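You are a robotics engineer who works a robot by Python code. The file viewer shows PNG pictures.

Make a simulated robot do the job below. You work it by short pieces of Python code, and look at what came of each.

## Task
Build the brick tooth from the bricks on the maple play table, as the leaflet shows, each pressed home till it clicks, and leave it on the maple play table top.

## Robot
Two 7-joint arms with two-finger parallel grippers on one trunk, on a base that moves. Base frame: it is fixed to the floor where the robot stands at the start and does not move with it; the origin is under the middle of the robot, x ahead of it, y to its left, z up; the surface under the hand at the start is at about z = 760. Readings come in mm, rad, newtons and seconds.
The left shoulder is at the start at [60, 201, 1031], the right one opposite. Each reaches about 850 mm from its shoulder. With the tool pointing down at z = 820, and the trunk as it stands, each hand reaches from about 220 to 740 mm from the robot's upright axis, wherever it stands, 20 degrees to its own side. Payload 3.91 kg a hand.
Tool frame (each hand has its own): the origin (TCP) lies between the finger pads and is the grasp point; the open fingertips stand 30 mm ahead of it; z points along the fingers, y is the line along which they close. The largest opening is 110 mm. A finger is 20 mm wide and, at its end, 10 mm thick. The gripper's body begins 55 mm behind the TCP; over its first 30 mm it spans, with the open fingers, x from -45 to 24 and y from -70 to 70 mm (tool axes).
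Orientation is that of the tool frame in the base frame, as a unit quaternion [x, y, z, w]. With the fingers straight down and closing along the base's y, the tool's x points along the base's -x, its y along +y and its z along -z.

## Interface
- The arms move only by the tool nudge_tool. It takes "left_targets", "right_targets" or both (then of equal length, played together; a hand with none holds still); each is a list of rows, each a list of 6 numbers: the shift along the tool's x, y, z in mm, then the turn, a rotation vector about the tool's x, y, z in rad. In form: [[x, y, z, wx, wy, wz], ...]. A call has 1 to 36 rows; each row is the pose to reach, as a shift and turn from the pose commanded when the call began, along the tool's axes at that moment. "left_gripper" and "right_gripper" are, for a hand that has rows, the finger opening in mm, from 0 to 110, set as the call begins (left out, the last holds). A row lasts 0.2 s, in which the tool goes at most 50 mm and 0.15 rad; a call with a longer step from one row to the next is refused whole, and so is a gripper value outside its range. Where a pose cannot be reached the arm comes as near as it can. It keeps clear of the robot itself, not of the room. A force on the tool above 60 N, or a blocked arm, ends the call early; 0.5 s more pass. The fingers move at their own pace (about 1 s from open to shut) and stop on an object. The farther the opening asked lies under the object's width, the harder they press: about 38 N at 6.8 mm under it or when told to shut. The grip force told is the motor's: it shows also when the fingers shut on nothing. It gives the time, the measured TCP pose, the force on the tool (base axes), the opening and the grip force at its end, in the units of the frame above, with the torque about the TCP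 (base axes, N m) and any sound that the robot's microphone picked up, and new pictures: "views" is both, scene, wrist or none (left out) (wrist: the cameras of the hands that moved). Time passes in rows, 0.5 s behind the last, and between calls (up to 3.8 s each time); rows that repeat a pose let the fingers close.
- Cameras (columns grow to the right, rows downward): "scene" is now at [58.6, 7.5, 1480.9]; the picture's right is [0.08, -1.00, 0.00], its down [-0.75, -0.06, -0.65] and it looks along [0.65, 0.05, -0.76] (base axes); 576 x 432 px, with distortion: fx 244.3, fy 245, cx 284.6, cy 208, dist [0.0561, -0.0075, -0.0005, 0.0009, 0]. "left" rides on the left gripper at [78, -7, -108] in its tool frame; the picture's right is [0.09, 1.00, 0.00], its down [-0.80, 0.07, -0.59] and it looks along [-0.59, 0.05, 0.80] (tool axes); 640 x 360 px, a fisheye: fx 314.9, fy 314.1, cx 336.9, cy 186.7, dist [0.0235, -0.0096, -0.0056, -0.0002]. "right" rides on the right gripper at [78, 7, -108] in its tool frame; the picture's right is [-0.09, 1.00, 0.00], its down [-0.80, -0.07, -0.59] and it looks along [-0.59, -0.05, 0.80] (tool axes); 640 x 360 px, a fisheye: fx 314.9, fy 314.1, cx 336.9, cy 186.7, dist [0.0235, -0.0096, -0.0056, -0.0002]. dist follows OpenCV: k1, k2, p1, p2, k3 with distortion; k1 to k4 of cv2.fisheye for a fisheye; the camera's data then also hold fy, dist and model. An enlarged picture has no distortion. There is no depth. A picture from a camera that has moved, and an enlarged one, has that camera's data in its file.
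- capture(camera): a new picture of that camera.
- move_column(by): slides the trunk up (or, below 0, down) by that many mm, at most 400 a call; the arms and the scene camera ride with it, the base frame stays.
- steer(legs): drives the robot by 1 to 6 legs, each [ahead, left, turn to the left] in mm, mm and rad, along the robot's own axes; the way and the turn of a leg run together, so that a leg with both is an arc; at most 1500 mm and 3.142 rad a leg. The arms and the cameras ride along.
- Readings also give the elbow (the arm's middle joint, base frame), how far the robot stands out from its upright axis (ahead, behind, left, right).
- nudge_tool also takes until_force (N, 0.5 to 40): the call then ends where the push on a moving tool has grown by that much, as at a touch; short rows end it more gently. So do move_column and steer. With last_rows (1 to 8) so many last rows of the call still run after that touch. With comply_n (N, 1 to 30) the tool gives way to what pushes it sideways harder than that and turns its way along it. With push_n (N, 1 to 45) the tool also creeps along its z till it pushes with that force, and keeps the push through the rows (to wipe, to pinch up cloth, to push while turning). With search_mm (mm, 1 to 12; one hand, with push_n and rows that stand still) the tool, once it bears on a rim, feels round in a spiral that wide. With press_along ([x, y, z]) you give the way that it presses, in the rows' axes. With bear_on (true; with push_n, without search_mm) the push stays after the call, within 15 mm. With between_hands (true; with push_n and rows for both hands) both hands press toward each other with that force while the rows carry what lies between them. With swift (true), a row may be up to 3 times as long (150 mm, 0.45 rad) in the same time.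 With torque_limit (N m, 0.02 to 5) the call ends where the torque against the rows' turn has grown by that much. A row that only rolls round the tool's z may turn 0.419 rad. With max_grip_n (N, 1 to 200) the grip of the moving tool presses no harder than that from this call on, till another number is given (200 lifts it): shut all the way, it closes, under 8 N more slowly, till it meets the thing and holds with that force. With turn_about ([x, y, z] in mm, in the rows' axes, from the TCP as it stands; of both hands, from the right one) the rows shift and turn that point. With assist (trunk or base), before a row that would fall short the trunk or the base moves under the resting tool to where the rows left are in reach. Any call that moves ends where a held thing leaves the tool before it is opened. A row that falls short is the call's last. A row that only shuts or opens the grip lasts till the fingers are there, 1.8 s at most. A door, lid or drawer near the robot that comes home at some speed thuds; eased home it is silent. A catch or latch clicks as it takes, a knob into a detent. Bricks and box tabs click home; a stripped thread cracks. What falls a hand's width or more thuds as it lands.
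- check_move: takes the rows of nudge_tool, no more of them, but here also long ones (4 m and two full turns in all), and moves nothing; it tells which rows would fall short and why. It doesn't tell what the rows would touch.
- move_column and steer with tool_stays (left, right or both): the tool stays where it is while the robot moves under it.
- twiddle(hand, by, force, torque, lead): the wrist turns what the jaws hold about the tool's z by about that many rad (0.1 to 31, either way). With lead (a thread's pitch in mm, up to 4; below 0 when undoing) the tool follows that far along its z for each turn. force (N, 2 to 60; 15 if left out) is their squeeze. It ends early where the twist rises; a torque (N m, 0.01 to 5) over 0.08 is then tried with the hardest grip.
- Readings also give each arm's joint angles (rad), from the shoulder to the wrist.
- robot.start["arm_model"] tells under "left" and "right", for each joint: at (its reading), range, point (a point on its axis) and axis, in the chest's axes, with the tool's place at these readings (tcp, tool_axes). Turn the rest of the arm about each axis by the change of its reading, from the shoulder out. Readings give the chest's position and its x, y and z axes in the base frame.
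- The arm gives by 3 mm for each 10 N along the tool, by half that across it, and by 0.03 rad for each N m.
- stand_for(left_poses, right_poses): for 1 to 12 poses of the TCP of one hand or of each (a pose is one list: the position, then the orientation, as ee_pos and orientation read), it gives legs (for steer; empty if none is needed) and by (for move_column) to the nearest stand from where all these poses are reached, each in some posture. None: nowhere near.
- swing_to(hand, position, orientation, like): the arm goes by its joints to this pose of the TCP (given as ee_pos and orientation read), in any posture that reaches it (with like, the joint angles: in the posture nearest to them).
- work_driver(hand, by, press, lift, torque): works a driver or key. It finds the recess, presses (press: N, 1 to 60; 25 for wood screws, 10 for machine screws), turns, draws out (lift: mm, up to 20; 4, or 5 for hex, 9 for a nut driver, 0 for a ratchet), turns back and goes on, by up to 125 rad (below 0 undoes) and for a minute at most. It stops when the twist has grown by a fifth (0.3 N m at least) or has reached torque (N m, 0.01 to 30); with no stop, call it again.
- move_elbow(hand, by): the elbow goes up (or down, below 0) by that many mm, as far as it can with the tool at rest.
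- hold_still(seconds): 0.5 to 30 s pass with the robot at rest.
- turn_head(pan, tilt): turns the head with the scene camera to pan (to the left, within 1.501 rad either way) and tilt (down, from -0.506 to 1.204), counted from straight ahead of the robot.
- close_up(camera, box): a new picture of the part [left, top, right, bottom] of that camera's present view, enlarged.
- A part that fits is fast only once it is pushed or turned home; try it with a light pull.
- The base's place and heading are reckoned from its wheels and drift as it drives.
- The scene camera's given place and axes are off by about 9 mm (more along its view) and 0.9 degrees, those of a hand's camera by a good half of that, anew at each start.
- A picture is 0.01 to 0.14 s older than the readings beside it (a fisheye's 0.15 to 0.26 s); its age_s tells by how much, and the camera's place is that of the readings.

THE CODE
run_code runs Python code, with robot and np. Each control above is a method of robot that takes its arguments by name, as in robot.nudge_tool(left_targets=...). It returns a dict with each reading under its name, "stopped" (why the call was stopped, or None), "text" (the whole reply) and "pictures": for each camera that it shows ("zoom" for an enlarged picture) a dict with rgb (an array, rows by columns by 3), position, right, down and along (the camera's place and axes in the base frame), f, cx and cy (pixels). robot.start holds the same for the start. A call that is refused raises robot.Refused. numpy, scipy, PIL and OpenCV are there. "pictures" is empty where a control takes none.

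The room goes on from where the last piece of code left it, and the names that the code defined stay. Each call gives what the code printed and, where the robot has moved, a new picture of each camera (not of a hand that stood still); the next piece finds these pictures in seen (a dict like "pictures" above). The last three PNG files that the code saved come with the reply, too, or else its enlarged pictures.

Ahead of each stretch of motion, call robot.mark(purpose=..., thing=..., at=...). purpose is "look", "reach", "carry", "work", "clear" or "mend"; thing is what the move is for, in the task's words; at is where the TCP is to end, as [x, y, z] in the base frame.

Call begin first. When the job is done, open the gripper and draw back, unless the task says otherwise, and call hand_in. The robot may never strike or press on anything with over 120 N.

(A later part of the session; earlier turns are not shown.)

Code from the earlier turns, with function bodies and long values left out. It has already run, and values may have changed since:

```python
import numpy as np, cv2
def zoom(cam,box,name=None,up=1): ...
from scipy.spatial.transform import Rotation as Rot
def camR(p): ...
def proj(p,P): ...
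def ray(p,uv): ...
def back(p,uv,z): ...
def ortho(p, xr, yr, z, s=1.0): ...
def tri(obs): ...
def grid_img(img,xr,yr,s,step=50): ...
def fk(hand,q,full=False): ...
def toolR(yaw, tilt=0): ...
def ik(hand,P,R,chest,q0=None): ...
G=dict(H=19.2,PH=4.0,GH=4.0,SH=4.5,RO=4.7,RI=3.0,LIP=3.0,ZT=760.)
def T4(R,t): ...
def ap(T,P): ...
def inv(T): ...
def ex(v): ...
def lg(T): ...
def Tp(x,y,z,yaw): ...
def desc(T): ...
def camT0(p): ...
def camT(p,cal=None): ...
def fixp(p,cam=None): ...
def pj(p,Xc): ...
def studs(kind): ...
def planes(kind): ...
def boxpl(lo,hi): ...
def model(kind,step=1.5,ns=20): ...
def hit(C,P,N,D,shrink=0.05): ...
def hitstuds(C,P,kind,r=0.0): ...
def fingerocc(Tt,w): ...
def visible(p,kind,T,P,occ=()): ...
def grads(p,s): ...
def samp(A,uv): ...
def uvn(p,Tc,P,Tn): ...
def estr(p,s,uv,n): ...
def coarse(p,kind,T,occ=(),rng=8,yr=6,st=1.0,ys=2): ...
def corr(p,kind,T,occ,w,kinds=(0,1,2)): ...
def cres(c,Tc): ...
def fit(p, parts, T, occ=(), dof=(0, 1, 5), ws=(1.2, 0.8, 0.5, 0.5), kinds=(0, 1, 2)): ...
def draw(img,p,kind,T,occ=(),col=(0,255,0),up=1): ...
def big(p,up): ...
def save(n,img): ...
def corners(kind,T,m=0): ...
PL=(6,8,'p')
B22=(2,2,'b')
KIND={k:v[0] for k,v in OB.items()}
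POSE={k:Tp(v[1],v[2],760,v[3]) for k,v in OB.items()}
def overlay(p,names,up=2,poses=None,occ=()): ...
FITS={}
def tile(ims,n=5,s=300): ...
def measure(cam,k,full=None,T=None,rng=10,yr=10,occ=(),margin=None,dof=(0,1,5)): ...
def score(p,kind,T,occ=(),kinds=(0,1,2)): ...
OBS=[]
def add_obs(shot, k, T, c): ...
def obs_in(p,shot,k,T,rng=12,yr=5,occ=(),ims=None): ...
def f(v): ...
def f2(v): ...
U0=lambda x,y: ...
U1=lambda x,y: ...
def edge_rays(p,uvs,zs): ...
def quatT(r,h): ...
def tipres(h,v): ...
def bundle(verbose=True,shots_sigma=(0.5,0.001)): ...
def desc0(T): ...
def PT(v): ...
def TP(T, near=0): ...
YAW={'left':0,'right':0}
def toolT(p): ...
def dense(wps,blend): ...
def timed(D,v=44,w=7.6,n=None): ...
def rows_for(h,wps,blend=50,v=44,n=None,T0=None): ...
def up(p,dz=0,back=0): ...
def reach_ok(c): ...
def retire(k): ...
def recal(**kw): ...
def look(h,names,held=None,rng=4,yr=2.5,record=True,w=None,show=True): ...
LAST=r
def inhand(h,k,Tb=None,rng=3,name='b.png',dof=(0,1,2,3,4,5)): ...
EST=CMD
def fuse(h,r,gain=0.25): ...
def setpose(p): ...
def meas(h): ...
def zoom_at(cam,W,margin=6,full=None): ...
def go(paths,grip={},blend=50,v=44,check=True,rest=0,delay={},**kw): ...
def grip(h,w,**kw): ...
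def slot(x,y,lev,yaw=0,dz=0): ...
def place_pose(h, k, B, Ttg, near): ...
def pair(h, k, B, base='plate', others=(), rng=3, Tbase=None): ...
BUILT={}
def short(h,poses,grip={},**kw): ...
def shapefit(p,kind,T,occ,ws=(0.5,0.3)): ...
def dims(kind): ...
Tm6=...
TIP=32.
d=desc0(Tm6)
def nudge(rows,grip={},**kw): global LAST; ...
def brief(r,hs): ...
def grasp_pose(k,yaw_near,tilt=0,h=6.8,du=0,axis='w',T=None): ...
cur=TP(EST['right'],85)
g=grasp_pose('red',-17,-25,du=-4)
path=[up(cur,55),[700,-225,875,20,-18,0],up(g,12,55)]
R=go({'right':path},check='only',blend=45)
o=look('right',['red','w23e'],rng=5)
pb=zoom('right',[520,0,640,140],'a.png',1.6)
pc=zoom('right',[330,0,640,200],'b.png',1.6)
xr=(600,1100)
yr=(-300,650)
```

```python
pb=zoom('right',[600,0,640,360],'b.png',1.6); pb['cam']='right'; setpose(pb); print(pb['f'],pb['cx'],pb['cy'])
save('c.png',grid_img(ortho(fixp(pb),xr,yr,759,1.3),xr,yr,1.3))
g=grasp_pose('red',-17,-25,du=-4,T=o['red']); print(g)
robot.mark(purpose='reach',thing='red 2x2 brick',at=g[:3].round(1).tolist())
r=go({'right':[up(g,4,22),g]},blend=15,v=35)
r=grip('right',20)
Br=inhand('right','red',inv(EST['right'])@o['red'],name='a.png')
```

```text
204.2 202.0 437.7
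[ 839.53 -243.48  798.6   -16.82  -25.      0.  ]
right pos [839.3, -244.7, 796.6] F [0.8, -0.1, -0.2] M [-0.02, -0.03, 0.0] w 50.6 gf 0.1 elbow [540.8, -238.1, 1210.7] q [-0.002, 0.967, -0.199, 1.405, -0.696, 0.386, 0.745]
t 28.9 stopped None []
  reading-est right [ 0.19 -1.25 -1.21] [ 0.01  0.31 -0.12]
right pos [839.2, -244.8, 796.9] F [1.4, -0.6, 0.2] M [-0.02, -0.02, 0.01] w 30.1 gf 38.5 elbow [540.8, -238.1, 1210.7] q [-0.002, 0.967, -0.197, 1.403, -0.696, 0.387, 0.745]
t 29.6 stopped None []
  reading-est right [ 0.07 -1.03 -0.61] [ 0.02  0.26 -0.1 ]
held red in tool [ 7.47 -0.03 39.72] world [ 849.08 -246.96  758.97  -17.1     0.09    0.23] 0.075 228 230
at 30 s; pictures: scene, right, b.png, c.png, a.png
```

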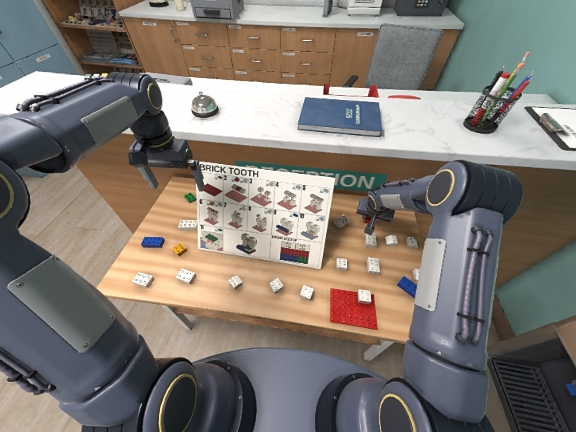

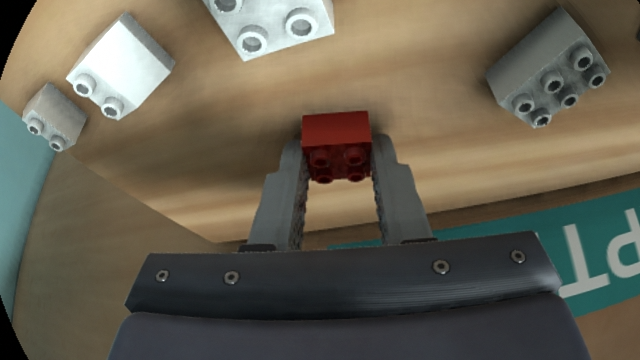

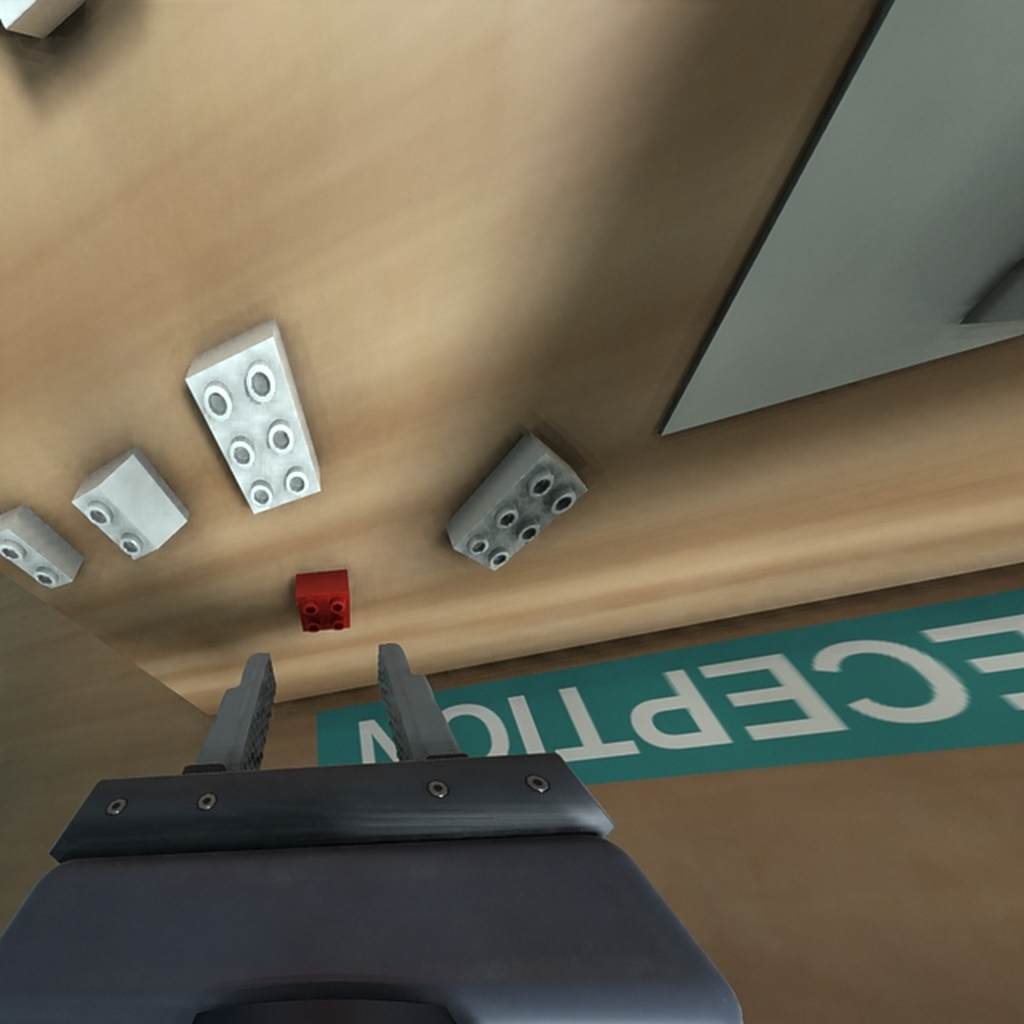

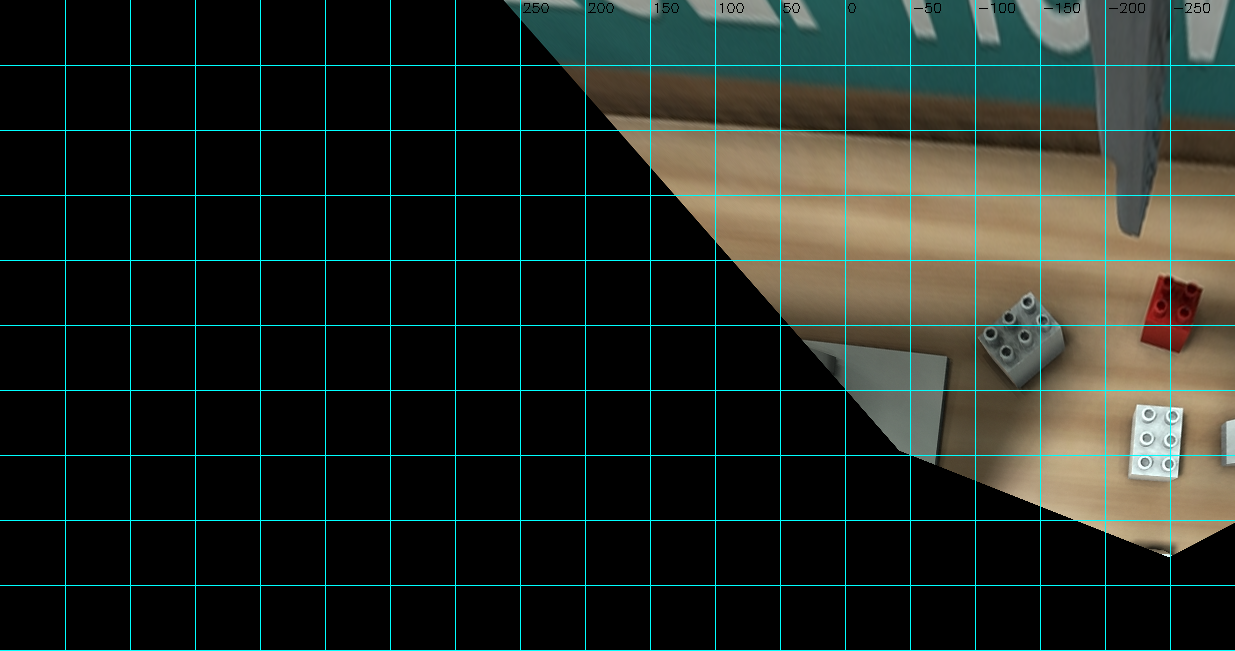

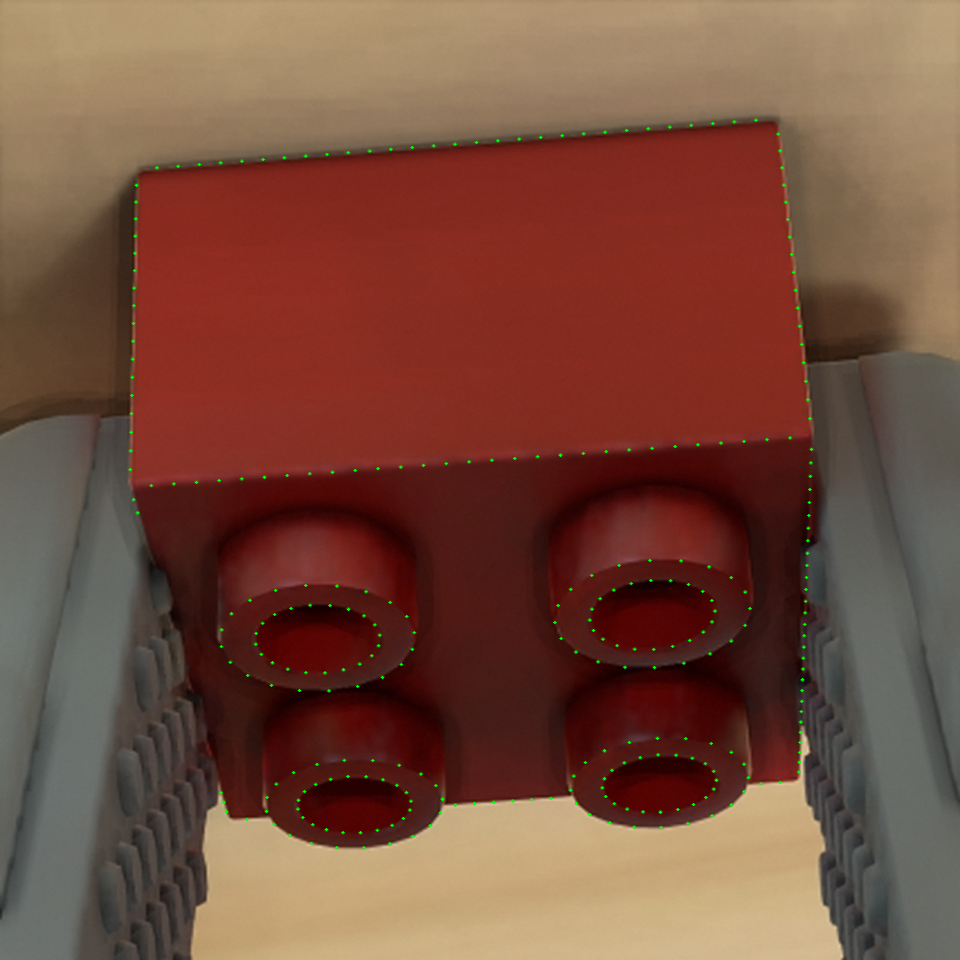

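```python
def pair(h,k,B,rng=3,rb=1.5,span=42,name='a.png'):
    B=inhand(h,k,B,rng=rb,name=None); Tt,full=meas(h); Th=Tt@B
    occ=fingerocc(Tt,31.5)+[(Th,planes(KIND[k]),KIND[k])]
    T=POSE['plate']; parts=[(PL,np.eye(4))]+[(KIND[j],L) for j,L in BUILT.items()]
    c0=Th[:3,3]; W=[c0+[a,b,c] for a in(-span,span) for b in(-span,span) for c in (-25,15)]
    p=zoom_at(h,W,2,full)
    if rng>0: T=coarse_parts(p,parts,T,occ,rng)
    T,c=fit(p,parts,T,occ,dof=(0,1,2,5)); T6,c6=fit(p,parts,T,occ,dof=range(6),ws=(0.5,0.4))
    print('model',desc(T)[:4],round(c['rms'],3),len(c['P']),c['N'],'6dof',desc(T6),round(c6['rms'],3))
    img=big(p,1.5)
    for i,(kd,L) in enumerate(parts): draw(img,p,kd,T6@L,occ+[(T6@L2,planes(k2),k2) for j,(k2,L2) in enumerate(parts) if j!=i],up=1.5)
    draw(img,p,KIND[k],Th,occ[:-1],(255,0,255),1.5); save(name,img)
    print('brick in model',desc(inv(T)@Th),'6dof',desc(inv(T6)@Th))
    return B,T,T6
def coarse_parts(p,parts,T,occ,rng):
    Ps=[];Ts=[]
    for i,(k,L) in enumerate(parts):
        P,Tn,K=model(k,3,10); o=list(occ)+[(T@L2,planes(k2),k2) for j,(k2,L2) in enumerate(parts) if j!=i]
        v=visible(p,k,T@L,P,o)&(K<3); Ps.append(ap(L,P[v])); Ts.append(Tn[v]@L[:3,:3].T)
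    P=np.concatenate(Ps);Tn=np.concatenate(Ts); Ci=inv(camT(p)); sc=p['f']/np.median(ap(Ci@T,P)[:,2]); st=0.7; best=(-1,None)
    g=np.arange(-rng,rng+.01,st); DX=np.array([(a,b,c) for a in g for b in g for c in(-1.5,0,1.5)])
    for y in (-0.7,0,0.7):
        Ty=T@Tp(0,0,0,y); uv,n=uvn(p,Ci@Ty,P,Tn); U=pj(p,ap(Ci@Ty,P[None]+DX[:,None]))
        e=np.sqrt(estr(p,max(0.45*st*sc,0.8),U,n[None])).mean(1); i=e.argmax()
        if e[i]>best[0]: best=(e[i],Ty@Tp(*DX[i],0))
    return best[1]
def tgt(h,k,B,L,near,dy=0,dz=0,T=None,dx=0): return place_pose(h,k,B,(POSE['plate'] if T is None else T)@Tp(dx,dy,dz,0)@L,near)
L=slot(32,0,0); h='right'
robot.mark(purpose='carry',thing='red 2x2 brick',at=tgt(h,'red',Br,L,85)[:3].round(1).tolist())
cur=TP(EST[h],YAW[h]); hv=tgt(h,'red',Br,L,85,4,11); print(hv)
r=go({h:[up(cur,25,50),up(hv,60),hv]},blend=45,rest=1)
Br,Tm,Tm6=pair(h,'red',Br)
```

```text
[ 550.33 -156.25  814.08   85.87  -24.86    0.03]
right pos [549.0, -154.0, 814.1] F [-0.4, 0.1, 0.5] M [-0.01, 0.0, -0.03] w 30.1 gf 37.8 elbow [403.5, -412.9, 1219.9] q [0.846, 0.684, 0.702, 2.227, -0.798, 0.476, -1.033]
t 33.8 stopped None []
  reading-est right [-1.    2.59 -0.63] [-0.    0.08  0.21]
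held red in tool [ 7.47  0.05 39.87] world [ 550.77 -145.66  774.6    85.57   -0.07    0.37] 0.078 231 233
model [ 519.29 -147.88  760.89   -4.24] 0.114 877 884 6dof [ 519.29 -147.94  760.91   -4.26    0.03   -0.08] 0.103
brick in model [31.23  4.55 13.72 89.81 -0.07  0.37] 6dof [31.21  4.6  13.71 89.83 -0.14  0.35]
at 34 s; pictures: scene, right, a.png
```

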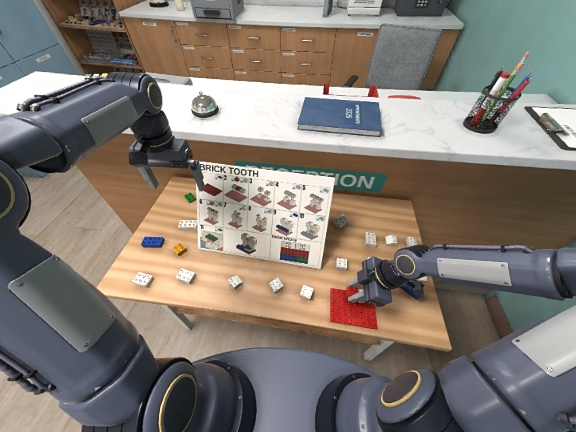

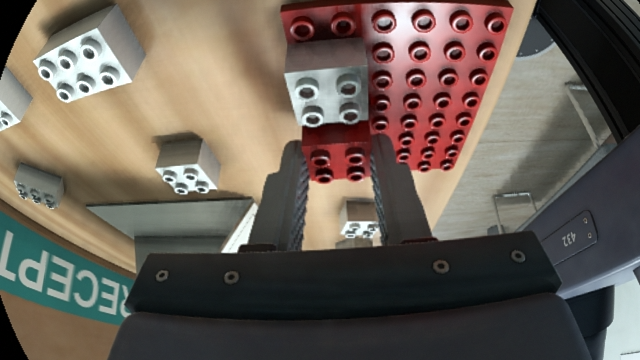

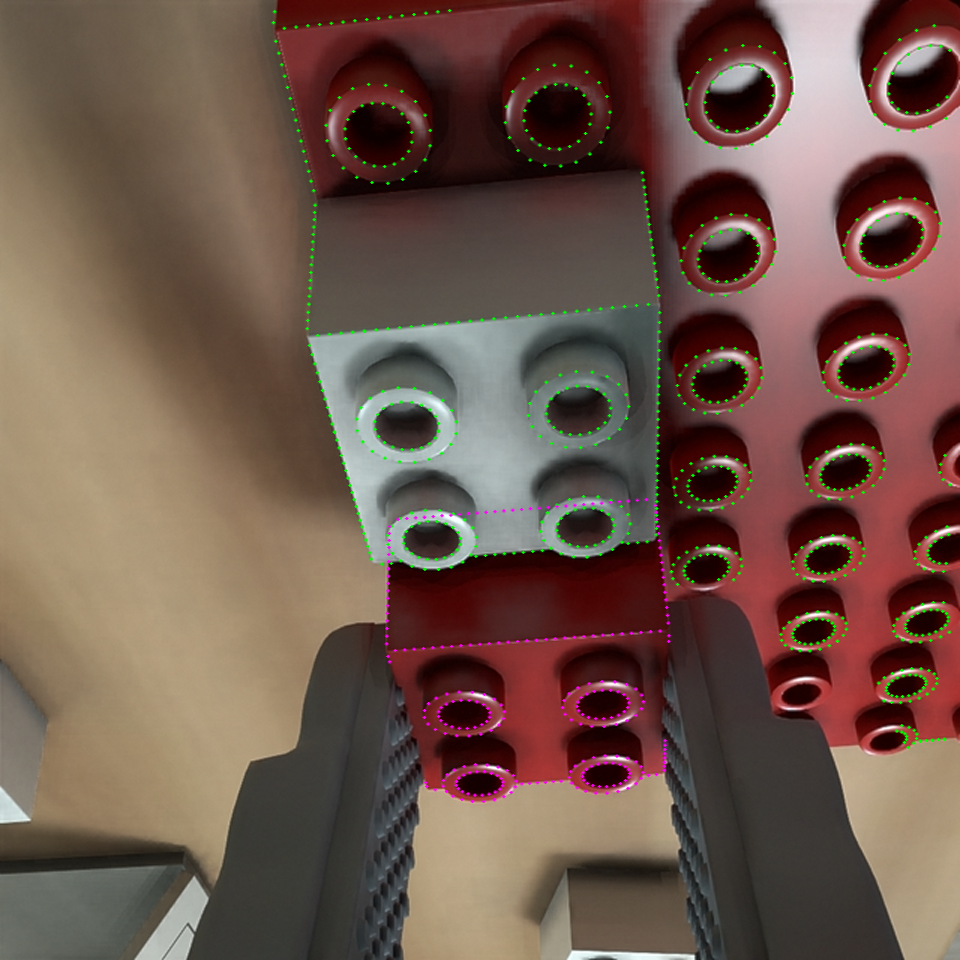

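```python
def sag(pp,F):
    z=PT(pp)[:3,2]; C=0.27*np.outer(z,z)+0.135*(np.eye(3)-np.outer(z,z)); q=np.array(pp,float); q[:3]+=C@[0,0,-F]; return q
def press(h,k,B,L,near,T,F=28,dy=0,thing='brick'):
    pp=tgt(h,k,B,L,near,0,0,T); h0=(inv(T@L)@EST[h]@B)[2,3]
    rows=[]
    if h0>13: rows.append(tgt(h,k,B,L,near,dy*4,0.5*(h0+6),T))
    rows+=[tgt(h,k,B,L,near,dy*2,min(7.5,h0),T),tgt(h,k,B,L,near,dy,5.5,T),tgt(h,k,B,L,near,dy,2.8,T),pp]+[sag(pp,F*f) for f in(.35,.7,1,1,.5,0.05)]
    robot.mark(purpose='work',thing=thing,at=pp[:3].round(1).tolist())
    r=short(h,rows,until_force=40); return r,('click' in r['text'])
def adopt(T):
    d=desc0(T); POSE['plate']=Tp(*d[:4])
    for j,L in BUILT.items(): POSE[j]=POSE['plate']@L
adopt(Tm)
r,ok=press(h,'red',Br,L,85,POSE['plate'],dy=0.1,thing='red 2x2 brick'); print(ok)
Br,Tm,Tm6=pair(h,'red',Br)
```

```text
right pos [551.2, -160.6, 805.7] F [0.1, 0.8, -0.4] M [0.01, -0.01, 0.03] w 30.1 gf 38.1 elbow [406.5, -415.6, 1216.7] q [0.853, 0.703, 0.681, 2.217, -0.812, 0.466, -1.047]
t 36.3 stopped None ['heard: click']
  reading-est right [ 0.44 -0.19  0.53] [0.22 0.08 0.34]
True
held red in tool [ 7.38  0.06 39.92] world [ 551.34 -150.13  765.96   85.65   -0.16    0.4 ] 0.089 221 233
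model [ 519.48 -148.32  761.18   -4.47] 0.139 855 874 6dof [ 519.38 -148.3   761.19   -4.4     0.29   -0.05] 0.111
brick in model [31.9   0.68  4.78 90.12 -0.16  0.4 ] 6dof [31.98  0.63  4.93 90.05 -0.21  0.11]
at 36 s; pictures: scene, right, a.png
```

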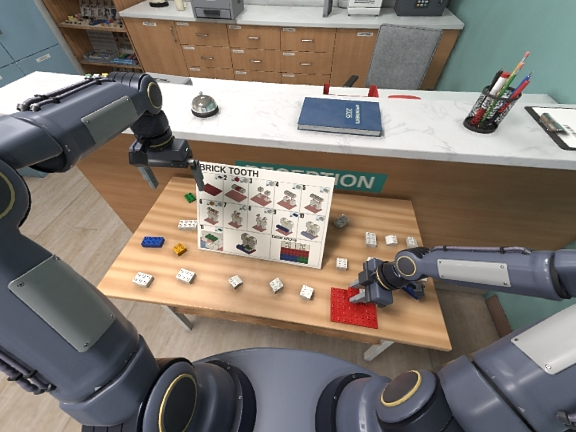

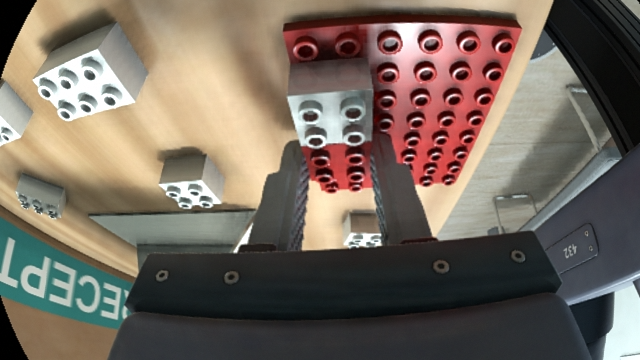

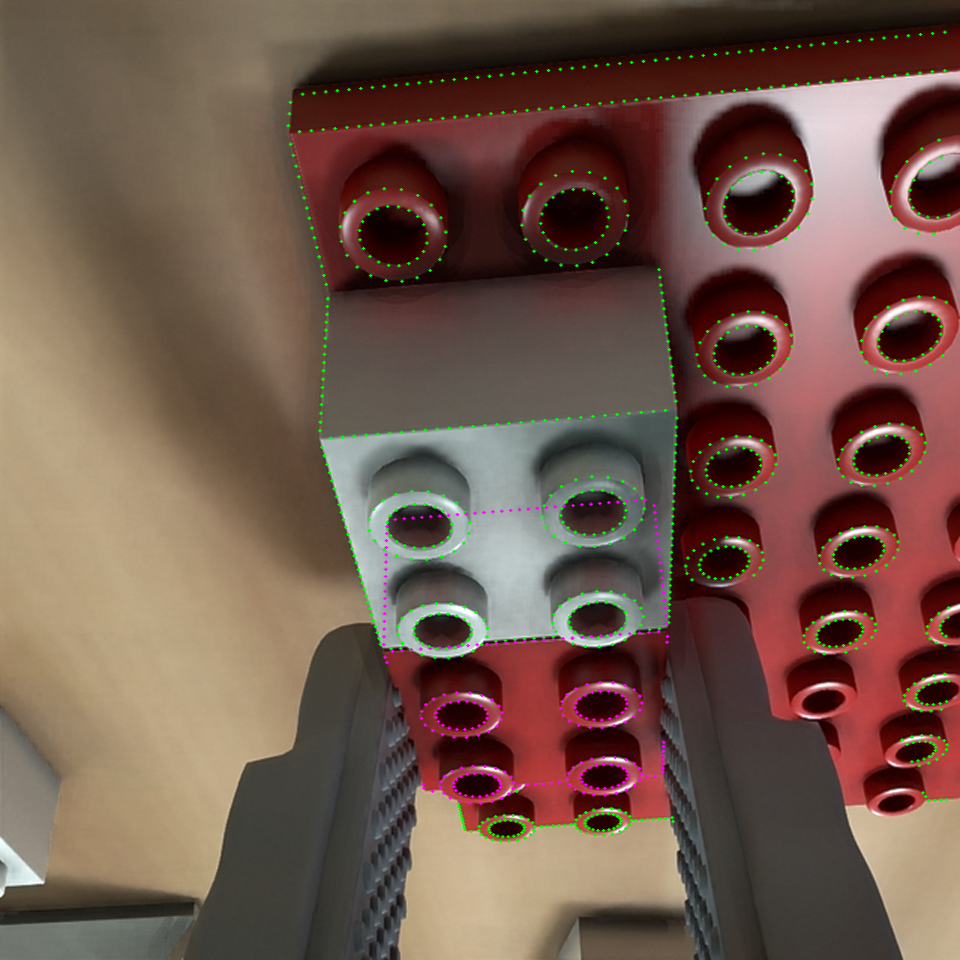

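```python
def done(h,k,L,T,thing,w=50):
    BUILT[k]=L; d=desc0(T); adopt(Tp(d[0],d[1],G['ZP'][h],d[3]))
    robot.mark(purpose='clear',thing=thing,at=(EST[h][:3,3]+[0,0,45]).round(1).tolist())
    grip(h,w); return TP(EST[h],YAW[h])
G['ZP']={'right':759.2,'left':759.2}
cur=done(h,'red',L,Tm,'red 2x2 brick')
g=grasp_pose('w22b',85); print(g)
robot.mark(purpose='reach',thing='white 2x2 brick',at=g[:3].round(1).tolist())
m=up(cur,45); m[4]=-20
r=go({h:[m,up(g,62),up(g,35)]},blend=30,rest=1)
o=look(h,['w22b'],rng=5)
```

```text
right pos [551.0, -160.9, 805.3] F [-0.2, 0.3, -0.2] M [-0.04, -0.04, -0.01] w 50.3 gf 0.0 elbow [408.1, -418.6, 1215.3] q [0.857, 0.707, 0.684, 2.213, -0.812, 0.473, -1.058]
t 37.1 stopped None []
  reading-est right [ 0.42 -0.8   0.08] [-0.16 -0.   -0.14]
[ 653.35 -126.69  797.4    85.4     0.      0.  ]
right pos [652.5, -126.4, 831.9] F [-0.4, -0.2, -0.1] M [-0.02, 0.01, 0.0] w 50.3 gf 0.1 elbow [495.1, -316.4, 1229.3] q [0.272, 0.792, 0.518, 1.855, -0.984, 0.897, -0.602]
t 39.0 stopped None []
  reading-est right [-0.28  0.92 -0.05] [ 0.11 -0.07  0.31]
right9 w22b [ 649.95 -125.9   757.64   -4.51] was [ 653.35 -126.69  758.6    -4.6 ] 0.08 254 258 True
at 39 s; pictures: scene, right, a.png
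```

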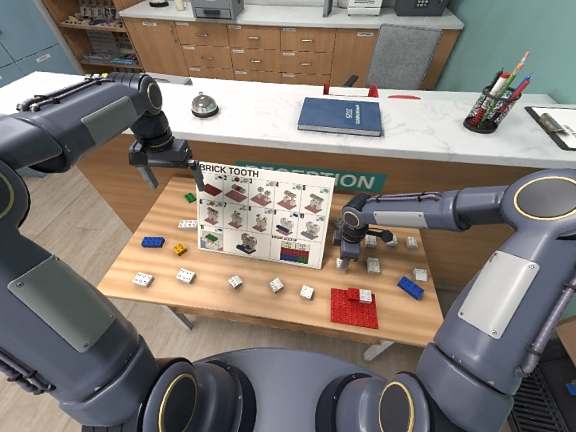

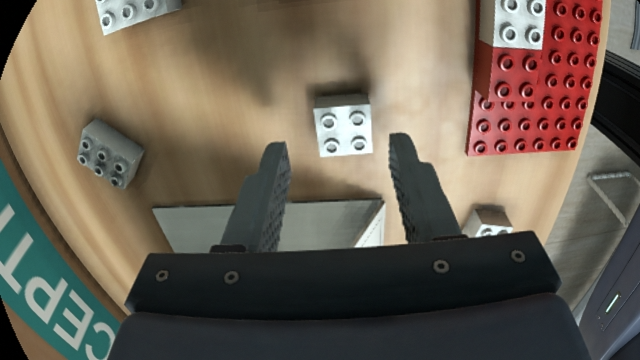

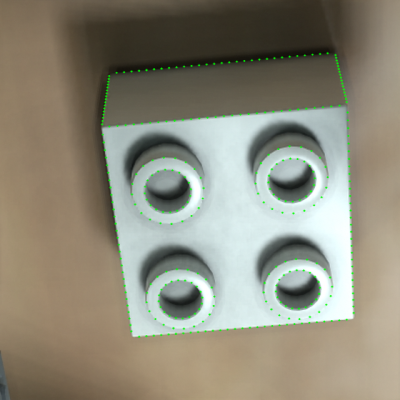

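```python
pb=zoom('right',[40,150,200,340],'b.png',1.3)
def pick(h,k,T,near,tilt=0,du=0,hh=6.8,axis='w',thing='brick',w=20):
    g=grasp_pose(k,near,tilt,hh,du,axis,T); cur=TP(EST[h],YAW[h])
    robot.mark(purpose='reach',thing=thing,at=g[:3].round(1).tolist())
    mid=up(g,0,0.5*np.linalg.norm(cur[:3]-g[:3])) if tilt==0 else (cur+g)/2
    if tilt!=0: mid[:3]+=0.35*PT(g)[:3,1]*np.dot(g[:3]-cur[:3],PT(g)[:3,1])
    go({h:[mid,g]},blend=12,v=35); grip(h,w)
    B=inhand(h,k,inv(EST[h])@T,name='c.png')
    print('tip clearance',min(ap(inv(B),[x,0,TIP])[2] for x in(-10,10)).round(2))
    return B
k='w22b'; B=pick(h,k,o[k],85,thing='white 2x2 brick')
L=slot(32,32,0); cur=TP(EST[h],YAW[h]); hv=tgt(h,k,B,L,85,4,11)
robot.mark(purpose='carry',thing='white 2x2 brick',at=tgt(h,k,B,L,85)[:3].round(1).tolist())
r=go({h:[up(cur,48),up(hv,38),hv]},blend=30,rest=1)
B,Tm,Tm6=pair(h,k,B)
```

```text
right pos [649.5, -126.4, 795.3] F [-0.4, 0.1, -0.5] M [0.02, -0.06, -0.01] w 50.3 gf 0.0 elbow [508.9, -310.4, 1212.7] q [0.262, 0.864, 0.459, 1.862, -1.058, 0.824, -0.557]
t 40.2 stopped None []
  reading-est right [ 0.19 -0.2  -0.77] [ 0.    0.06 -0.07]
right pos [650.1, -125.0, 796.9] F [0.1, 0.0, -0.4] M [-0.04, 0.02, -0.02] w 30.5 gf 37.9 elbow [508.9, -310.4, 1212.7] q [0.262, 0.866, 0.457, 1.862, -1.058, 0.824, -0.557]
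t 40.9 stopped None []
  reading-est right [ 0.27  1.21 -0.42] [ 0.01  0.04 -0.09]
held w22b in tool [ 0.66  0.03 37.66] world [ 649.99 -126.32  758.48   -4.79    0.07   -0.26] 0.106 248 249
tip clearance 5.63
right pos [554.5, -113.9, 812.9] F [0.9, -0.3, -0.6] M [0.0, -0.02, -0.02] w 30.5 gf 37.7 elbow [479.5, -304.9, 1252.9] q [0.211, 0.709, 0.454, 2.203, -1.147, 0.712, -0.29]
t 42.9 stopped None []
  reading-est right [-0.28  0.48 -0.47] [-0.07  0.05  0.27]
held w22b in tool [ 0.73  0.02 37.57] world [ 554.11 -114.88  775.48   -4.51    0.1    -0.2 ] 0.098 246 249
model [ 519.83 -149.54  758.56   -4.06] 0.156 568 586 6dof [ 519.78 -149.58  758.64   -4.11    0.16   -0.19] 0.093
brick in model [31.74 37.   16.92 -0.45  0.1  -0.2 ] 6dof [31.71 37.01 17.04 -0.4  -0.06 -0.01]
at 43 s; pictures: scene, right, b.png, c.png, a.png
```

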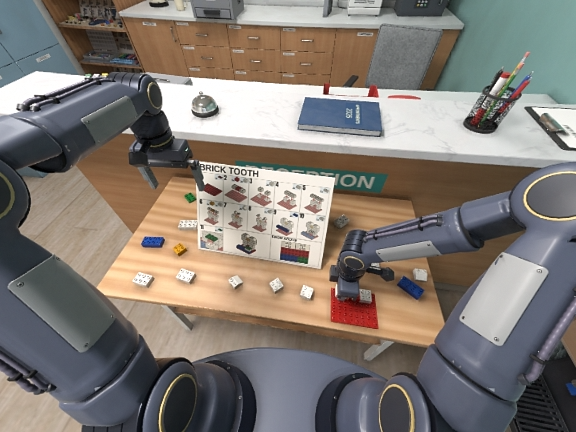

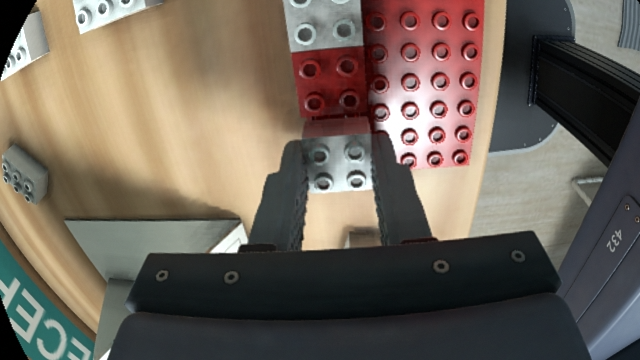

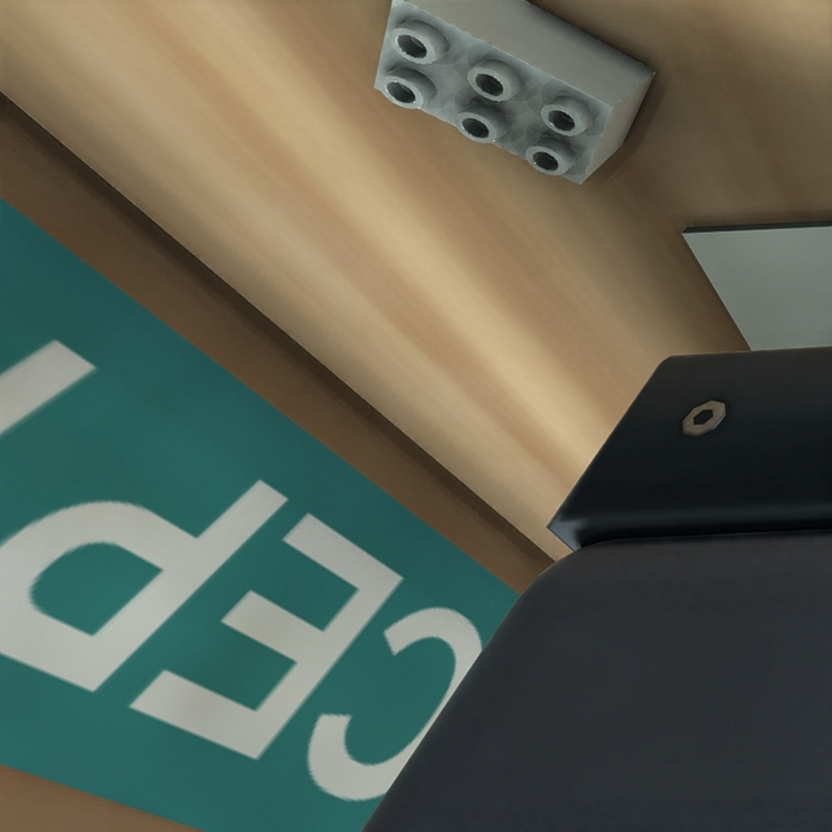

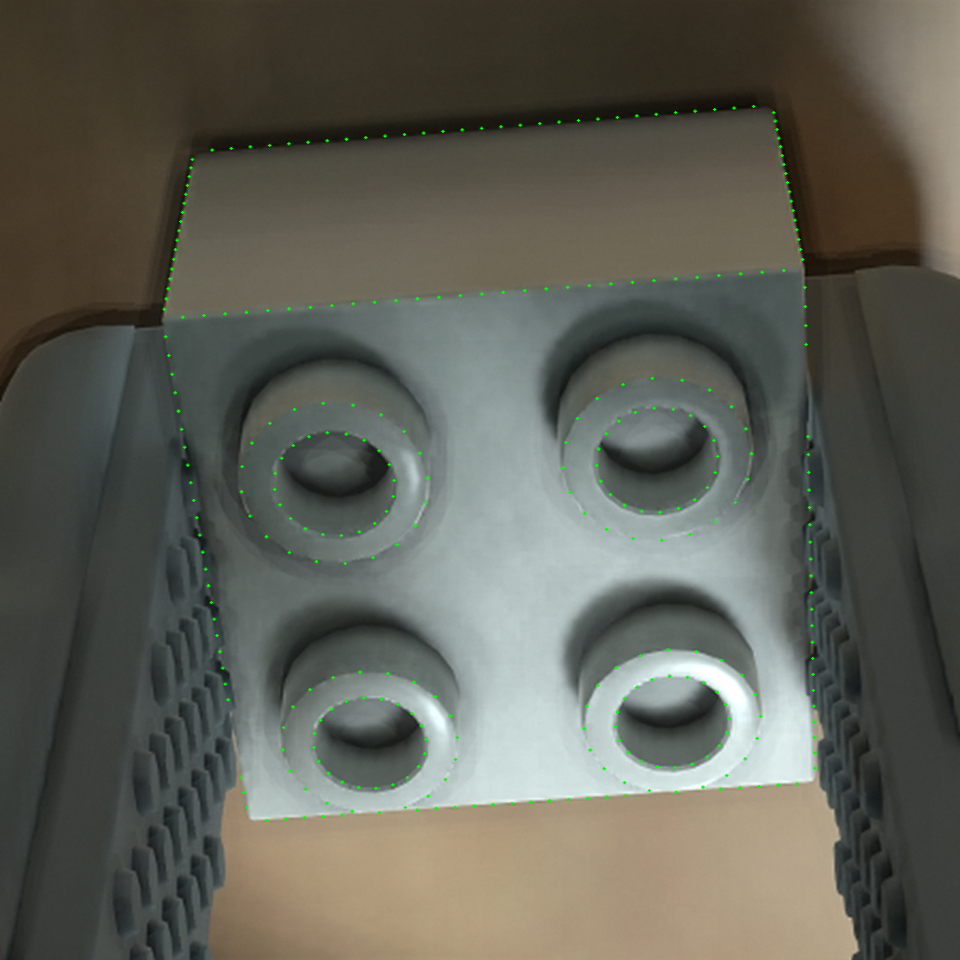

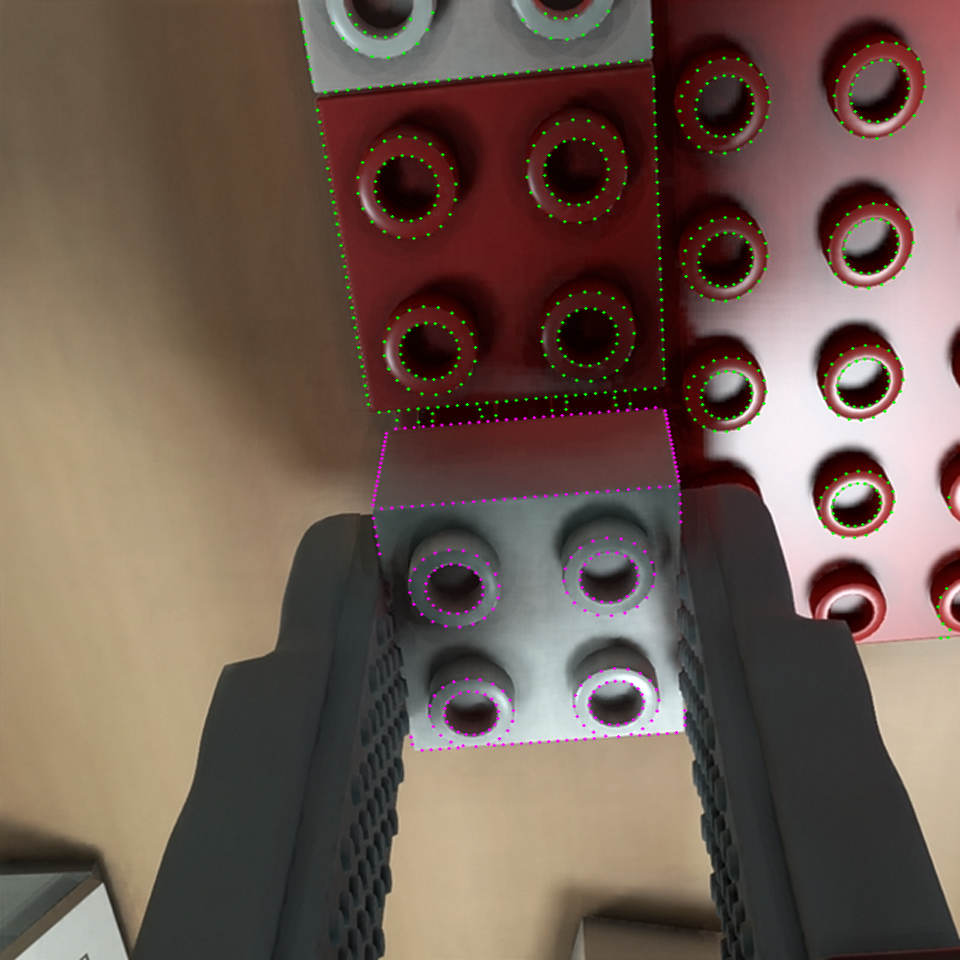

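```python
adopt(Tm)
r,ok=press(h,k,B,L,85,POSE['plate'],dy=0.1,thing='white 2x2 brick')
B,Tm,Tm6=pair(h,k,B,name='b.png')
if ok:
    cur=done(h,k,L,Tm,'white 2x2 brick')
    k='w22c'; g=grasp_pose(k,85); print(g)
    robot.mark(purpose='reach',thing='white 2x2 brick',at=g[:3].round(1).tolist())
    r=go({h:[up(cur,45),up(g,55),up(g,32)]},blend=30,rest=1)
    o=look(h,[k],rng=5)
```

```text
right pos [553.9, -119.1, 802.4] F [-0.9, -0.3, 1.4] M [-0.06, 0.01, -0.04] w 30.5 gf 37.8 elbow [486.2, -304.1, 1250.4] q [0.213, 0.733, 0.424, 2.199, -1.187, 0.688, -0.283]
t 45.5 stopped None ['heard: click']
  reading-est right [0.39 1.   1.44] [-0.    0.04  0.15]
held w22b in tool [ 0.9   0.07 37.37] world [ 554.05 -119.81  764.05   -4.12    0.19   -0.32] 0.098 238 247
model [ 519.96 -149.17  758.18   -4.05] 0.149 576 585 6dof [ 519.91 -149.18  758.26   -4.08    0.17   -0.08] 0.105
brick in model [31.93 31.69  5.87 -0.07  0.19 -0.32] 6dof [31.95 31.72  5.92 -0.04  0.02 -0.23]
right pos [553.6, -119.1, 802.0] F [0.3, 0.4, -0.4] M [0.0, 0.0, -0.01] w 50.6 gf 0.0 elbow [486.2, -304.0, 1248.6] q [0.213, 0.737, 0.422, 2.201, -1.189, 0.688, -0.281]
t 46.2 stopped None []
  reading-est right [0.06 0.74 0.62] [-0.06  0.08  0.12]
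[551.75 -13.2  797.4   70.4    0.     0.  ]
right pos [552.0, -12.2, 829.4] F [-0.4, -0.8, -0.8] M [-0.01, 0.01, 0.03] w 50.6 gf 0.0 elbow [508.9, -231.4, 1257.0] q [-0.091, 0.817, 0.475, 2.08, -1.018, 0.791, 0.14]
t 47.8 stopped None []
  reading-est right [0.96 1.11 0.12] [-0.3   0.11 -0.14]
right10 w22c [548.29 -13.65 754.22 -19.48] was [551.75 -13.2  758.6  -19.6 ] 0.07 258 258 True
at 48 s; pictures: scene, right, b.png, a.png
```

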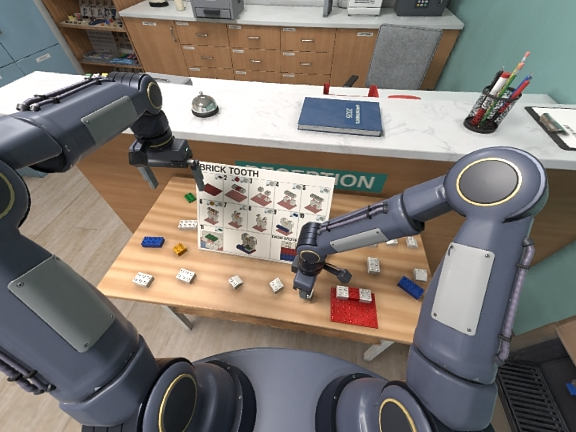

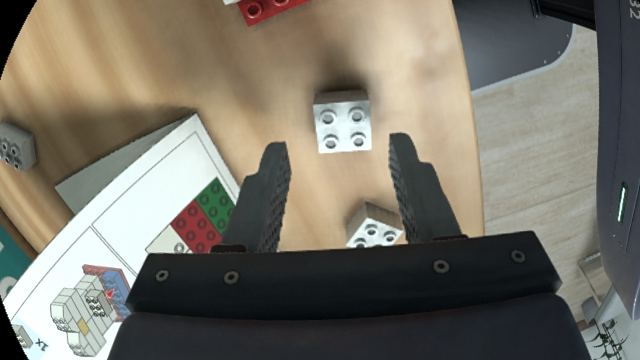

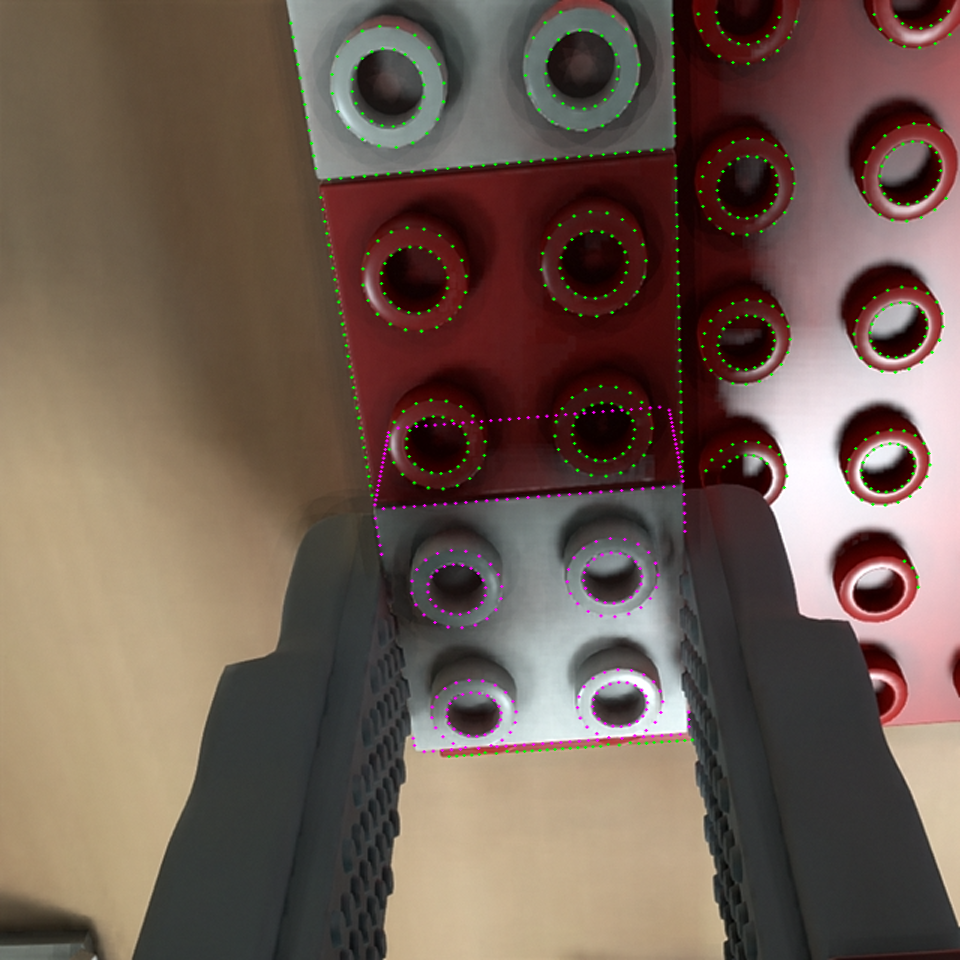

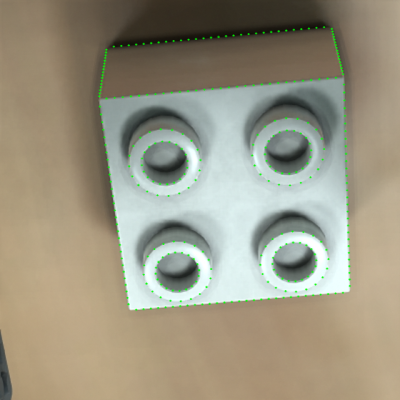

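```python
o=look(h,[k],rng=5,record=False); print(meas(h)[1]['age_s'])
```

```text
right11 w22c [548.28 -13.66 754.24 -19.49] was [551.75 -13.2  758.6  -19.6 ] 0.07 258 258 True
0.225
at 48 s; pictures: a.png
```

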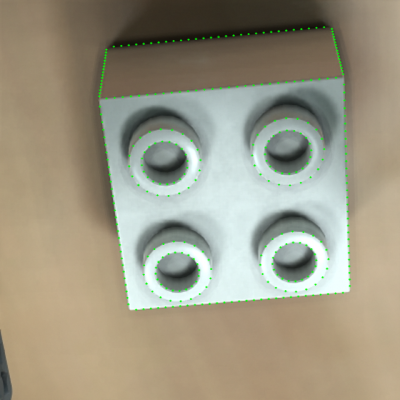

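```python
def flat(T,z=758.4): d=desc0(T); return Tp(d[0],d[1],z,d[3])
B=pick(h,k,flat(o[k]),85,hh=5.5,thing='white 2x2 brick')
L=slot(32,-32,1); cur=TP(EST[h],YAW[h]); hv=tgt(h,k,B,L,85,0,11)
robot.mark(purpose='carry',thing='white 2x2 brick',at=tgt(h,k,B,L,85)[:3].round(1).tolist())
m=up(cur,0); m[2]=hv[2]+16
r=go({h:[m,up(hv,14),hv]},blend=[30,14],rest=2)
B,Tm,Tm6=pair(h,k,B)
```

```text
right pos [547.9, -15.2, 794.6] F [-0.4, 0.2, -0.4] M [0.01, 0.01, 0.0] w 50.6 gf 0.1 elbow [523.6, -213.6, 1240.2] q [-0.127, 0.895, 0.386, 2.096, -1.138, 0.698, 0.239]
t 49.0 stopped None []
  reading-est right [ 0.48 -0.49 -0.69] [ 0.17 -0.12 -0.02]
right pos [547.8, -14.8, 795.1] F [0.2, -0.1, 0.6] M [0.0, 0.02, 0.02] w 30.3 gf 37.8 elbow [523.6, -213.6, 1240.2] q [-0.127, 0.894, 0.387, 2.096, -1.134, 0.7, 0.239]
t 49.7 stopped None []
  reading-est right [-0.01  0.04 -0.03] [ 0.1  -0.01 -0.  ]
held w22c in tool [ 0.6  -0.75 37.78] world [548.96 -14.58 757.94 -19.47   0.16  -0.2 ] 0.099 238 238
tip clearance 5.74
right pos [549.1, -183.5, 832.4] F [0.0, 0.5, 0.2] M [0.04, -0.02, -0.01] w 30.3 gf 38.3 elbow [423.0, -339.1, 1276.5] q [0.436, 0.548, 0.476, 2.236, -1.037, 0.696, -0.613]
t 51.8 stopped None []
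  reading-est right [-0.   -0.89 -1.36] [-0.23 -0.29 -0.17]
held w22c in tool [ 0.25 -0.02 37.91] world [ 548.88 -183.11  794.22   -4.75    0.1     0.17] 0.1 242 244
model [ 520.73 -148.11  758.67   -4.31] 0.144 758 787 6dof [ 520.84 -148.28  758.7    -4.38   -0.33   -0.31] 0.114
brick in model [ 30.7  -32.78  35.56  -0.44   0.1    0.17] 6dof [ 30.82 -32.78  35.17  -0.36   0.43   0.48]
at 52 s; pictures: scene, right, c.png, a.png
```

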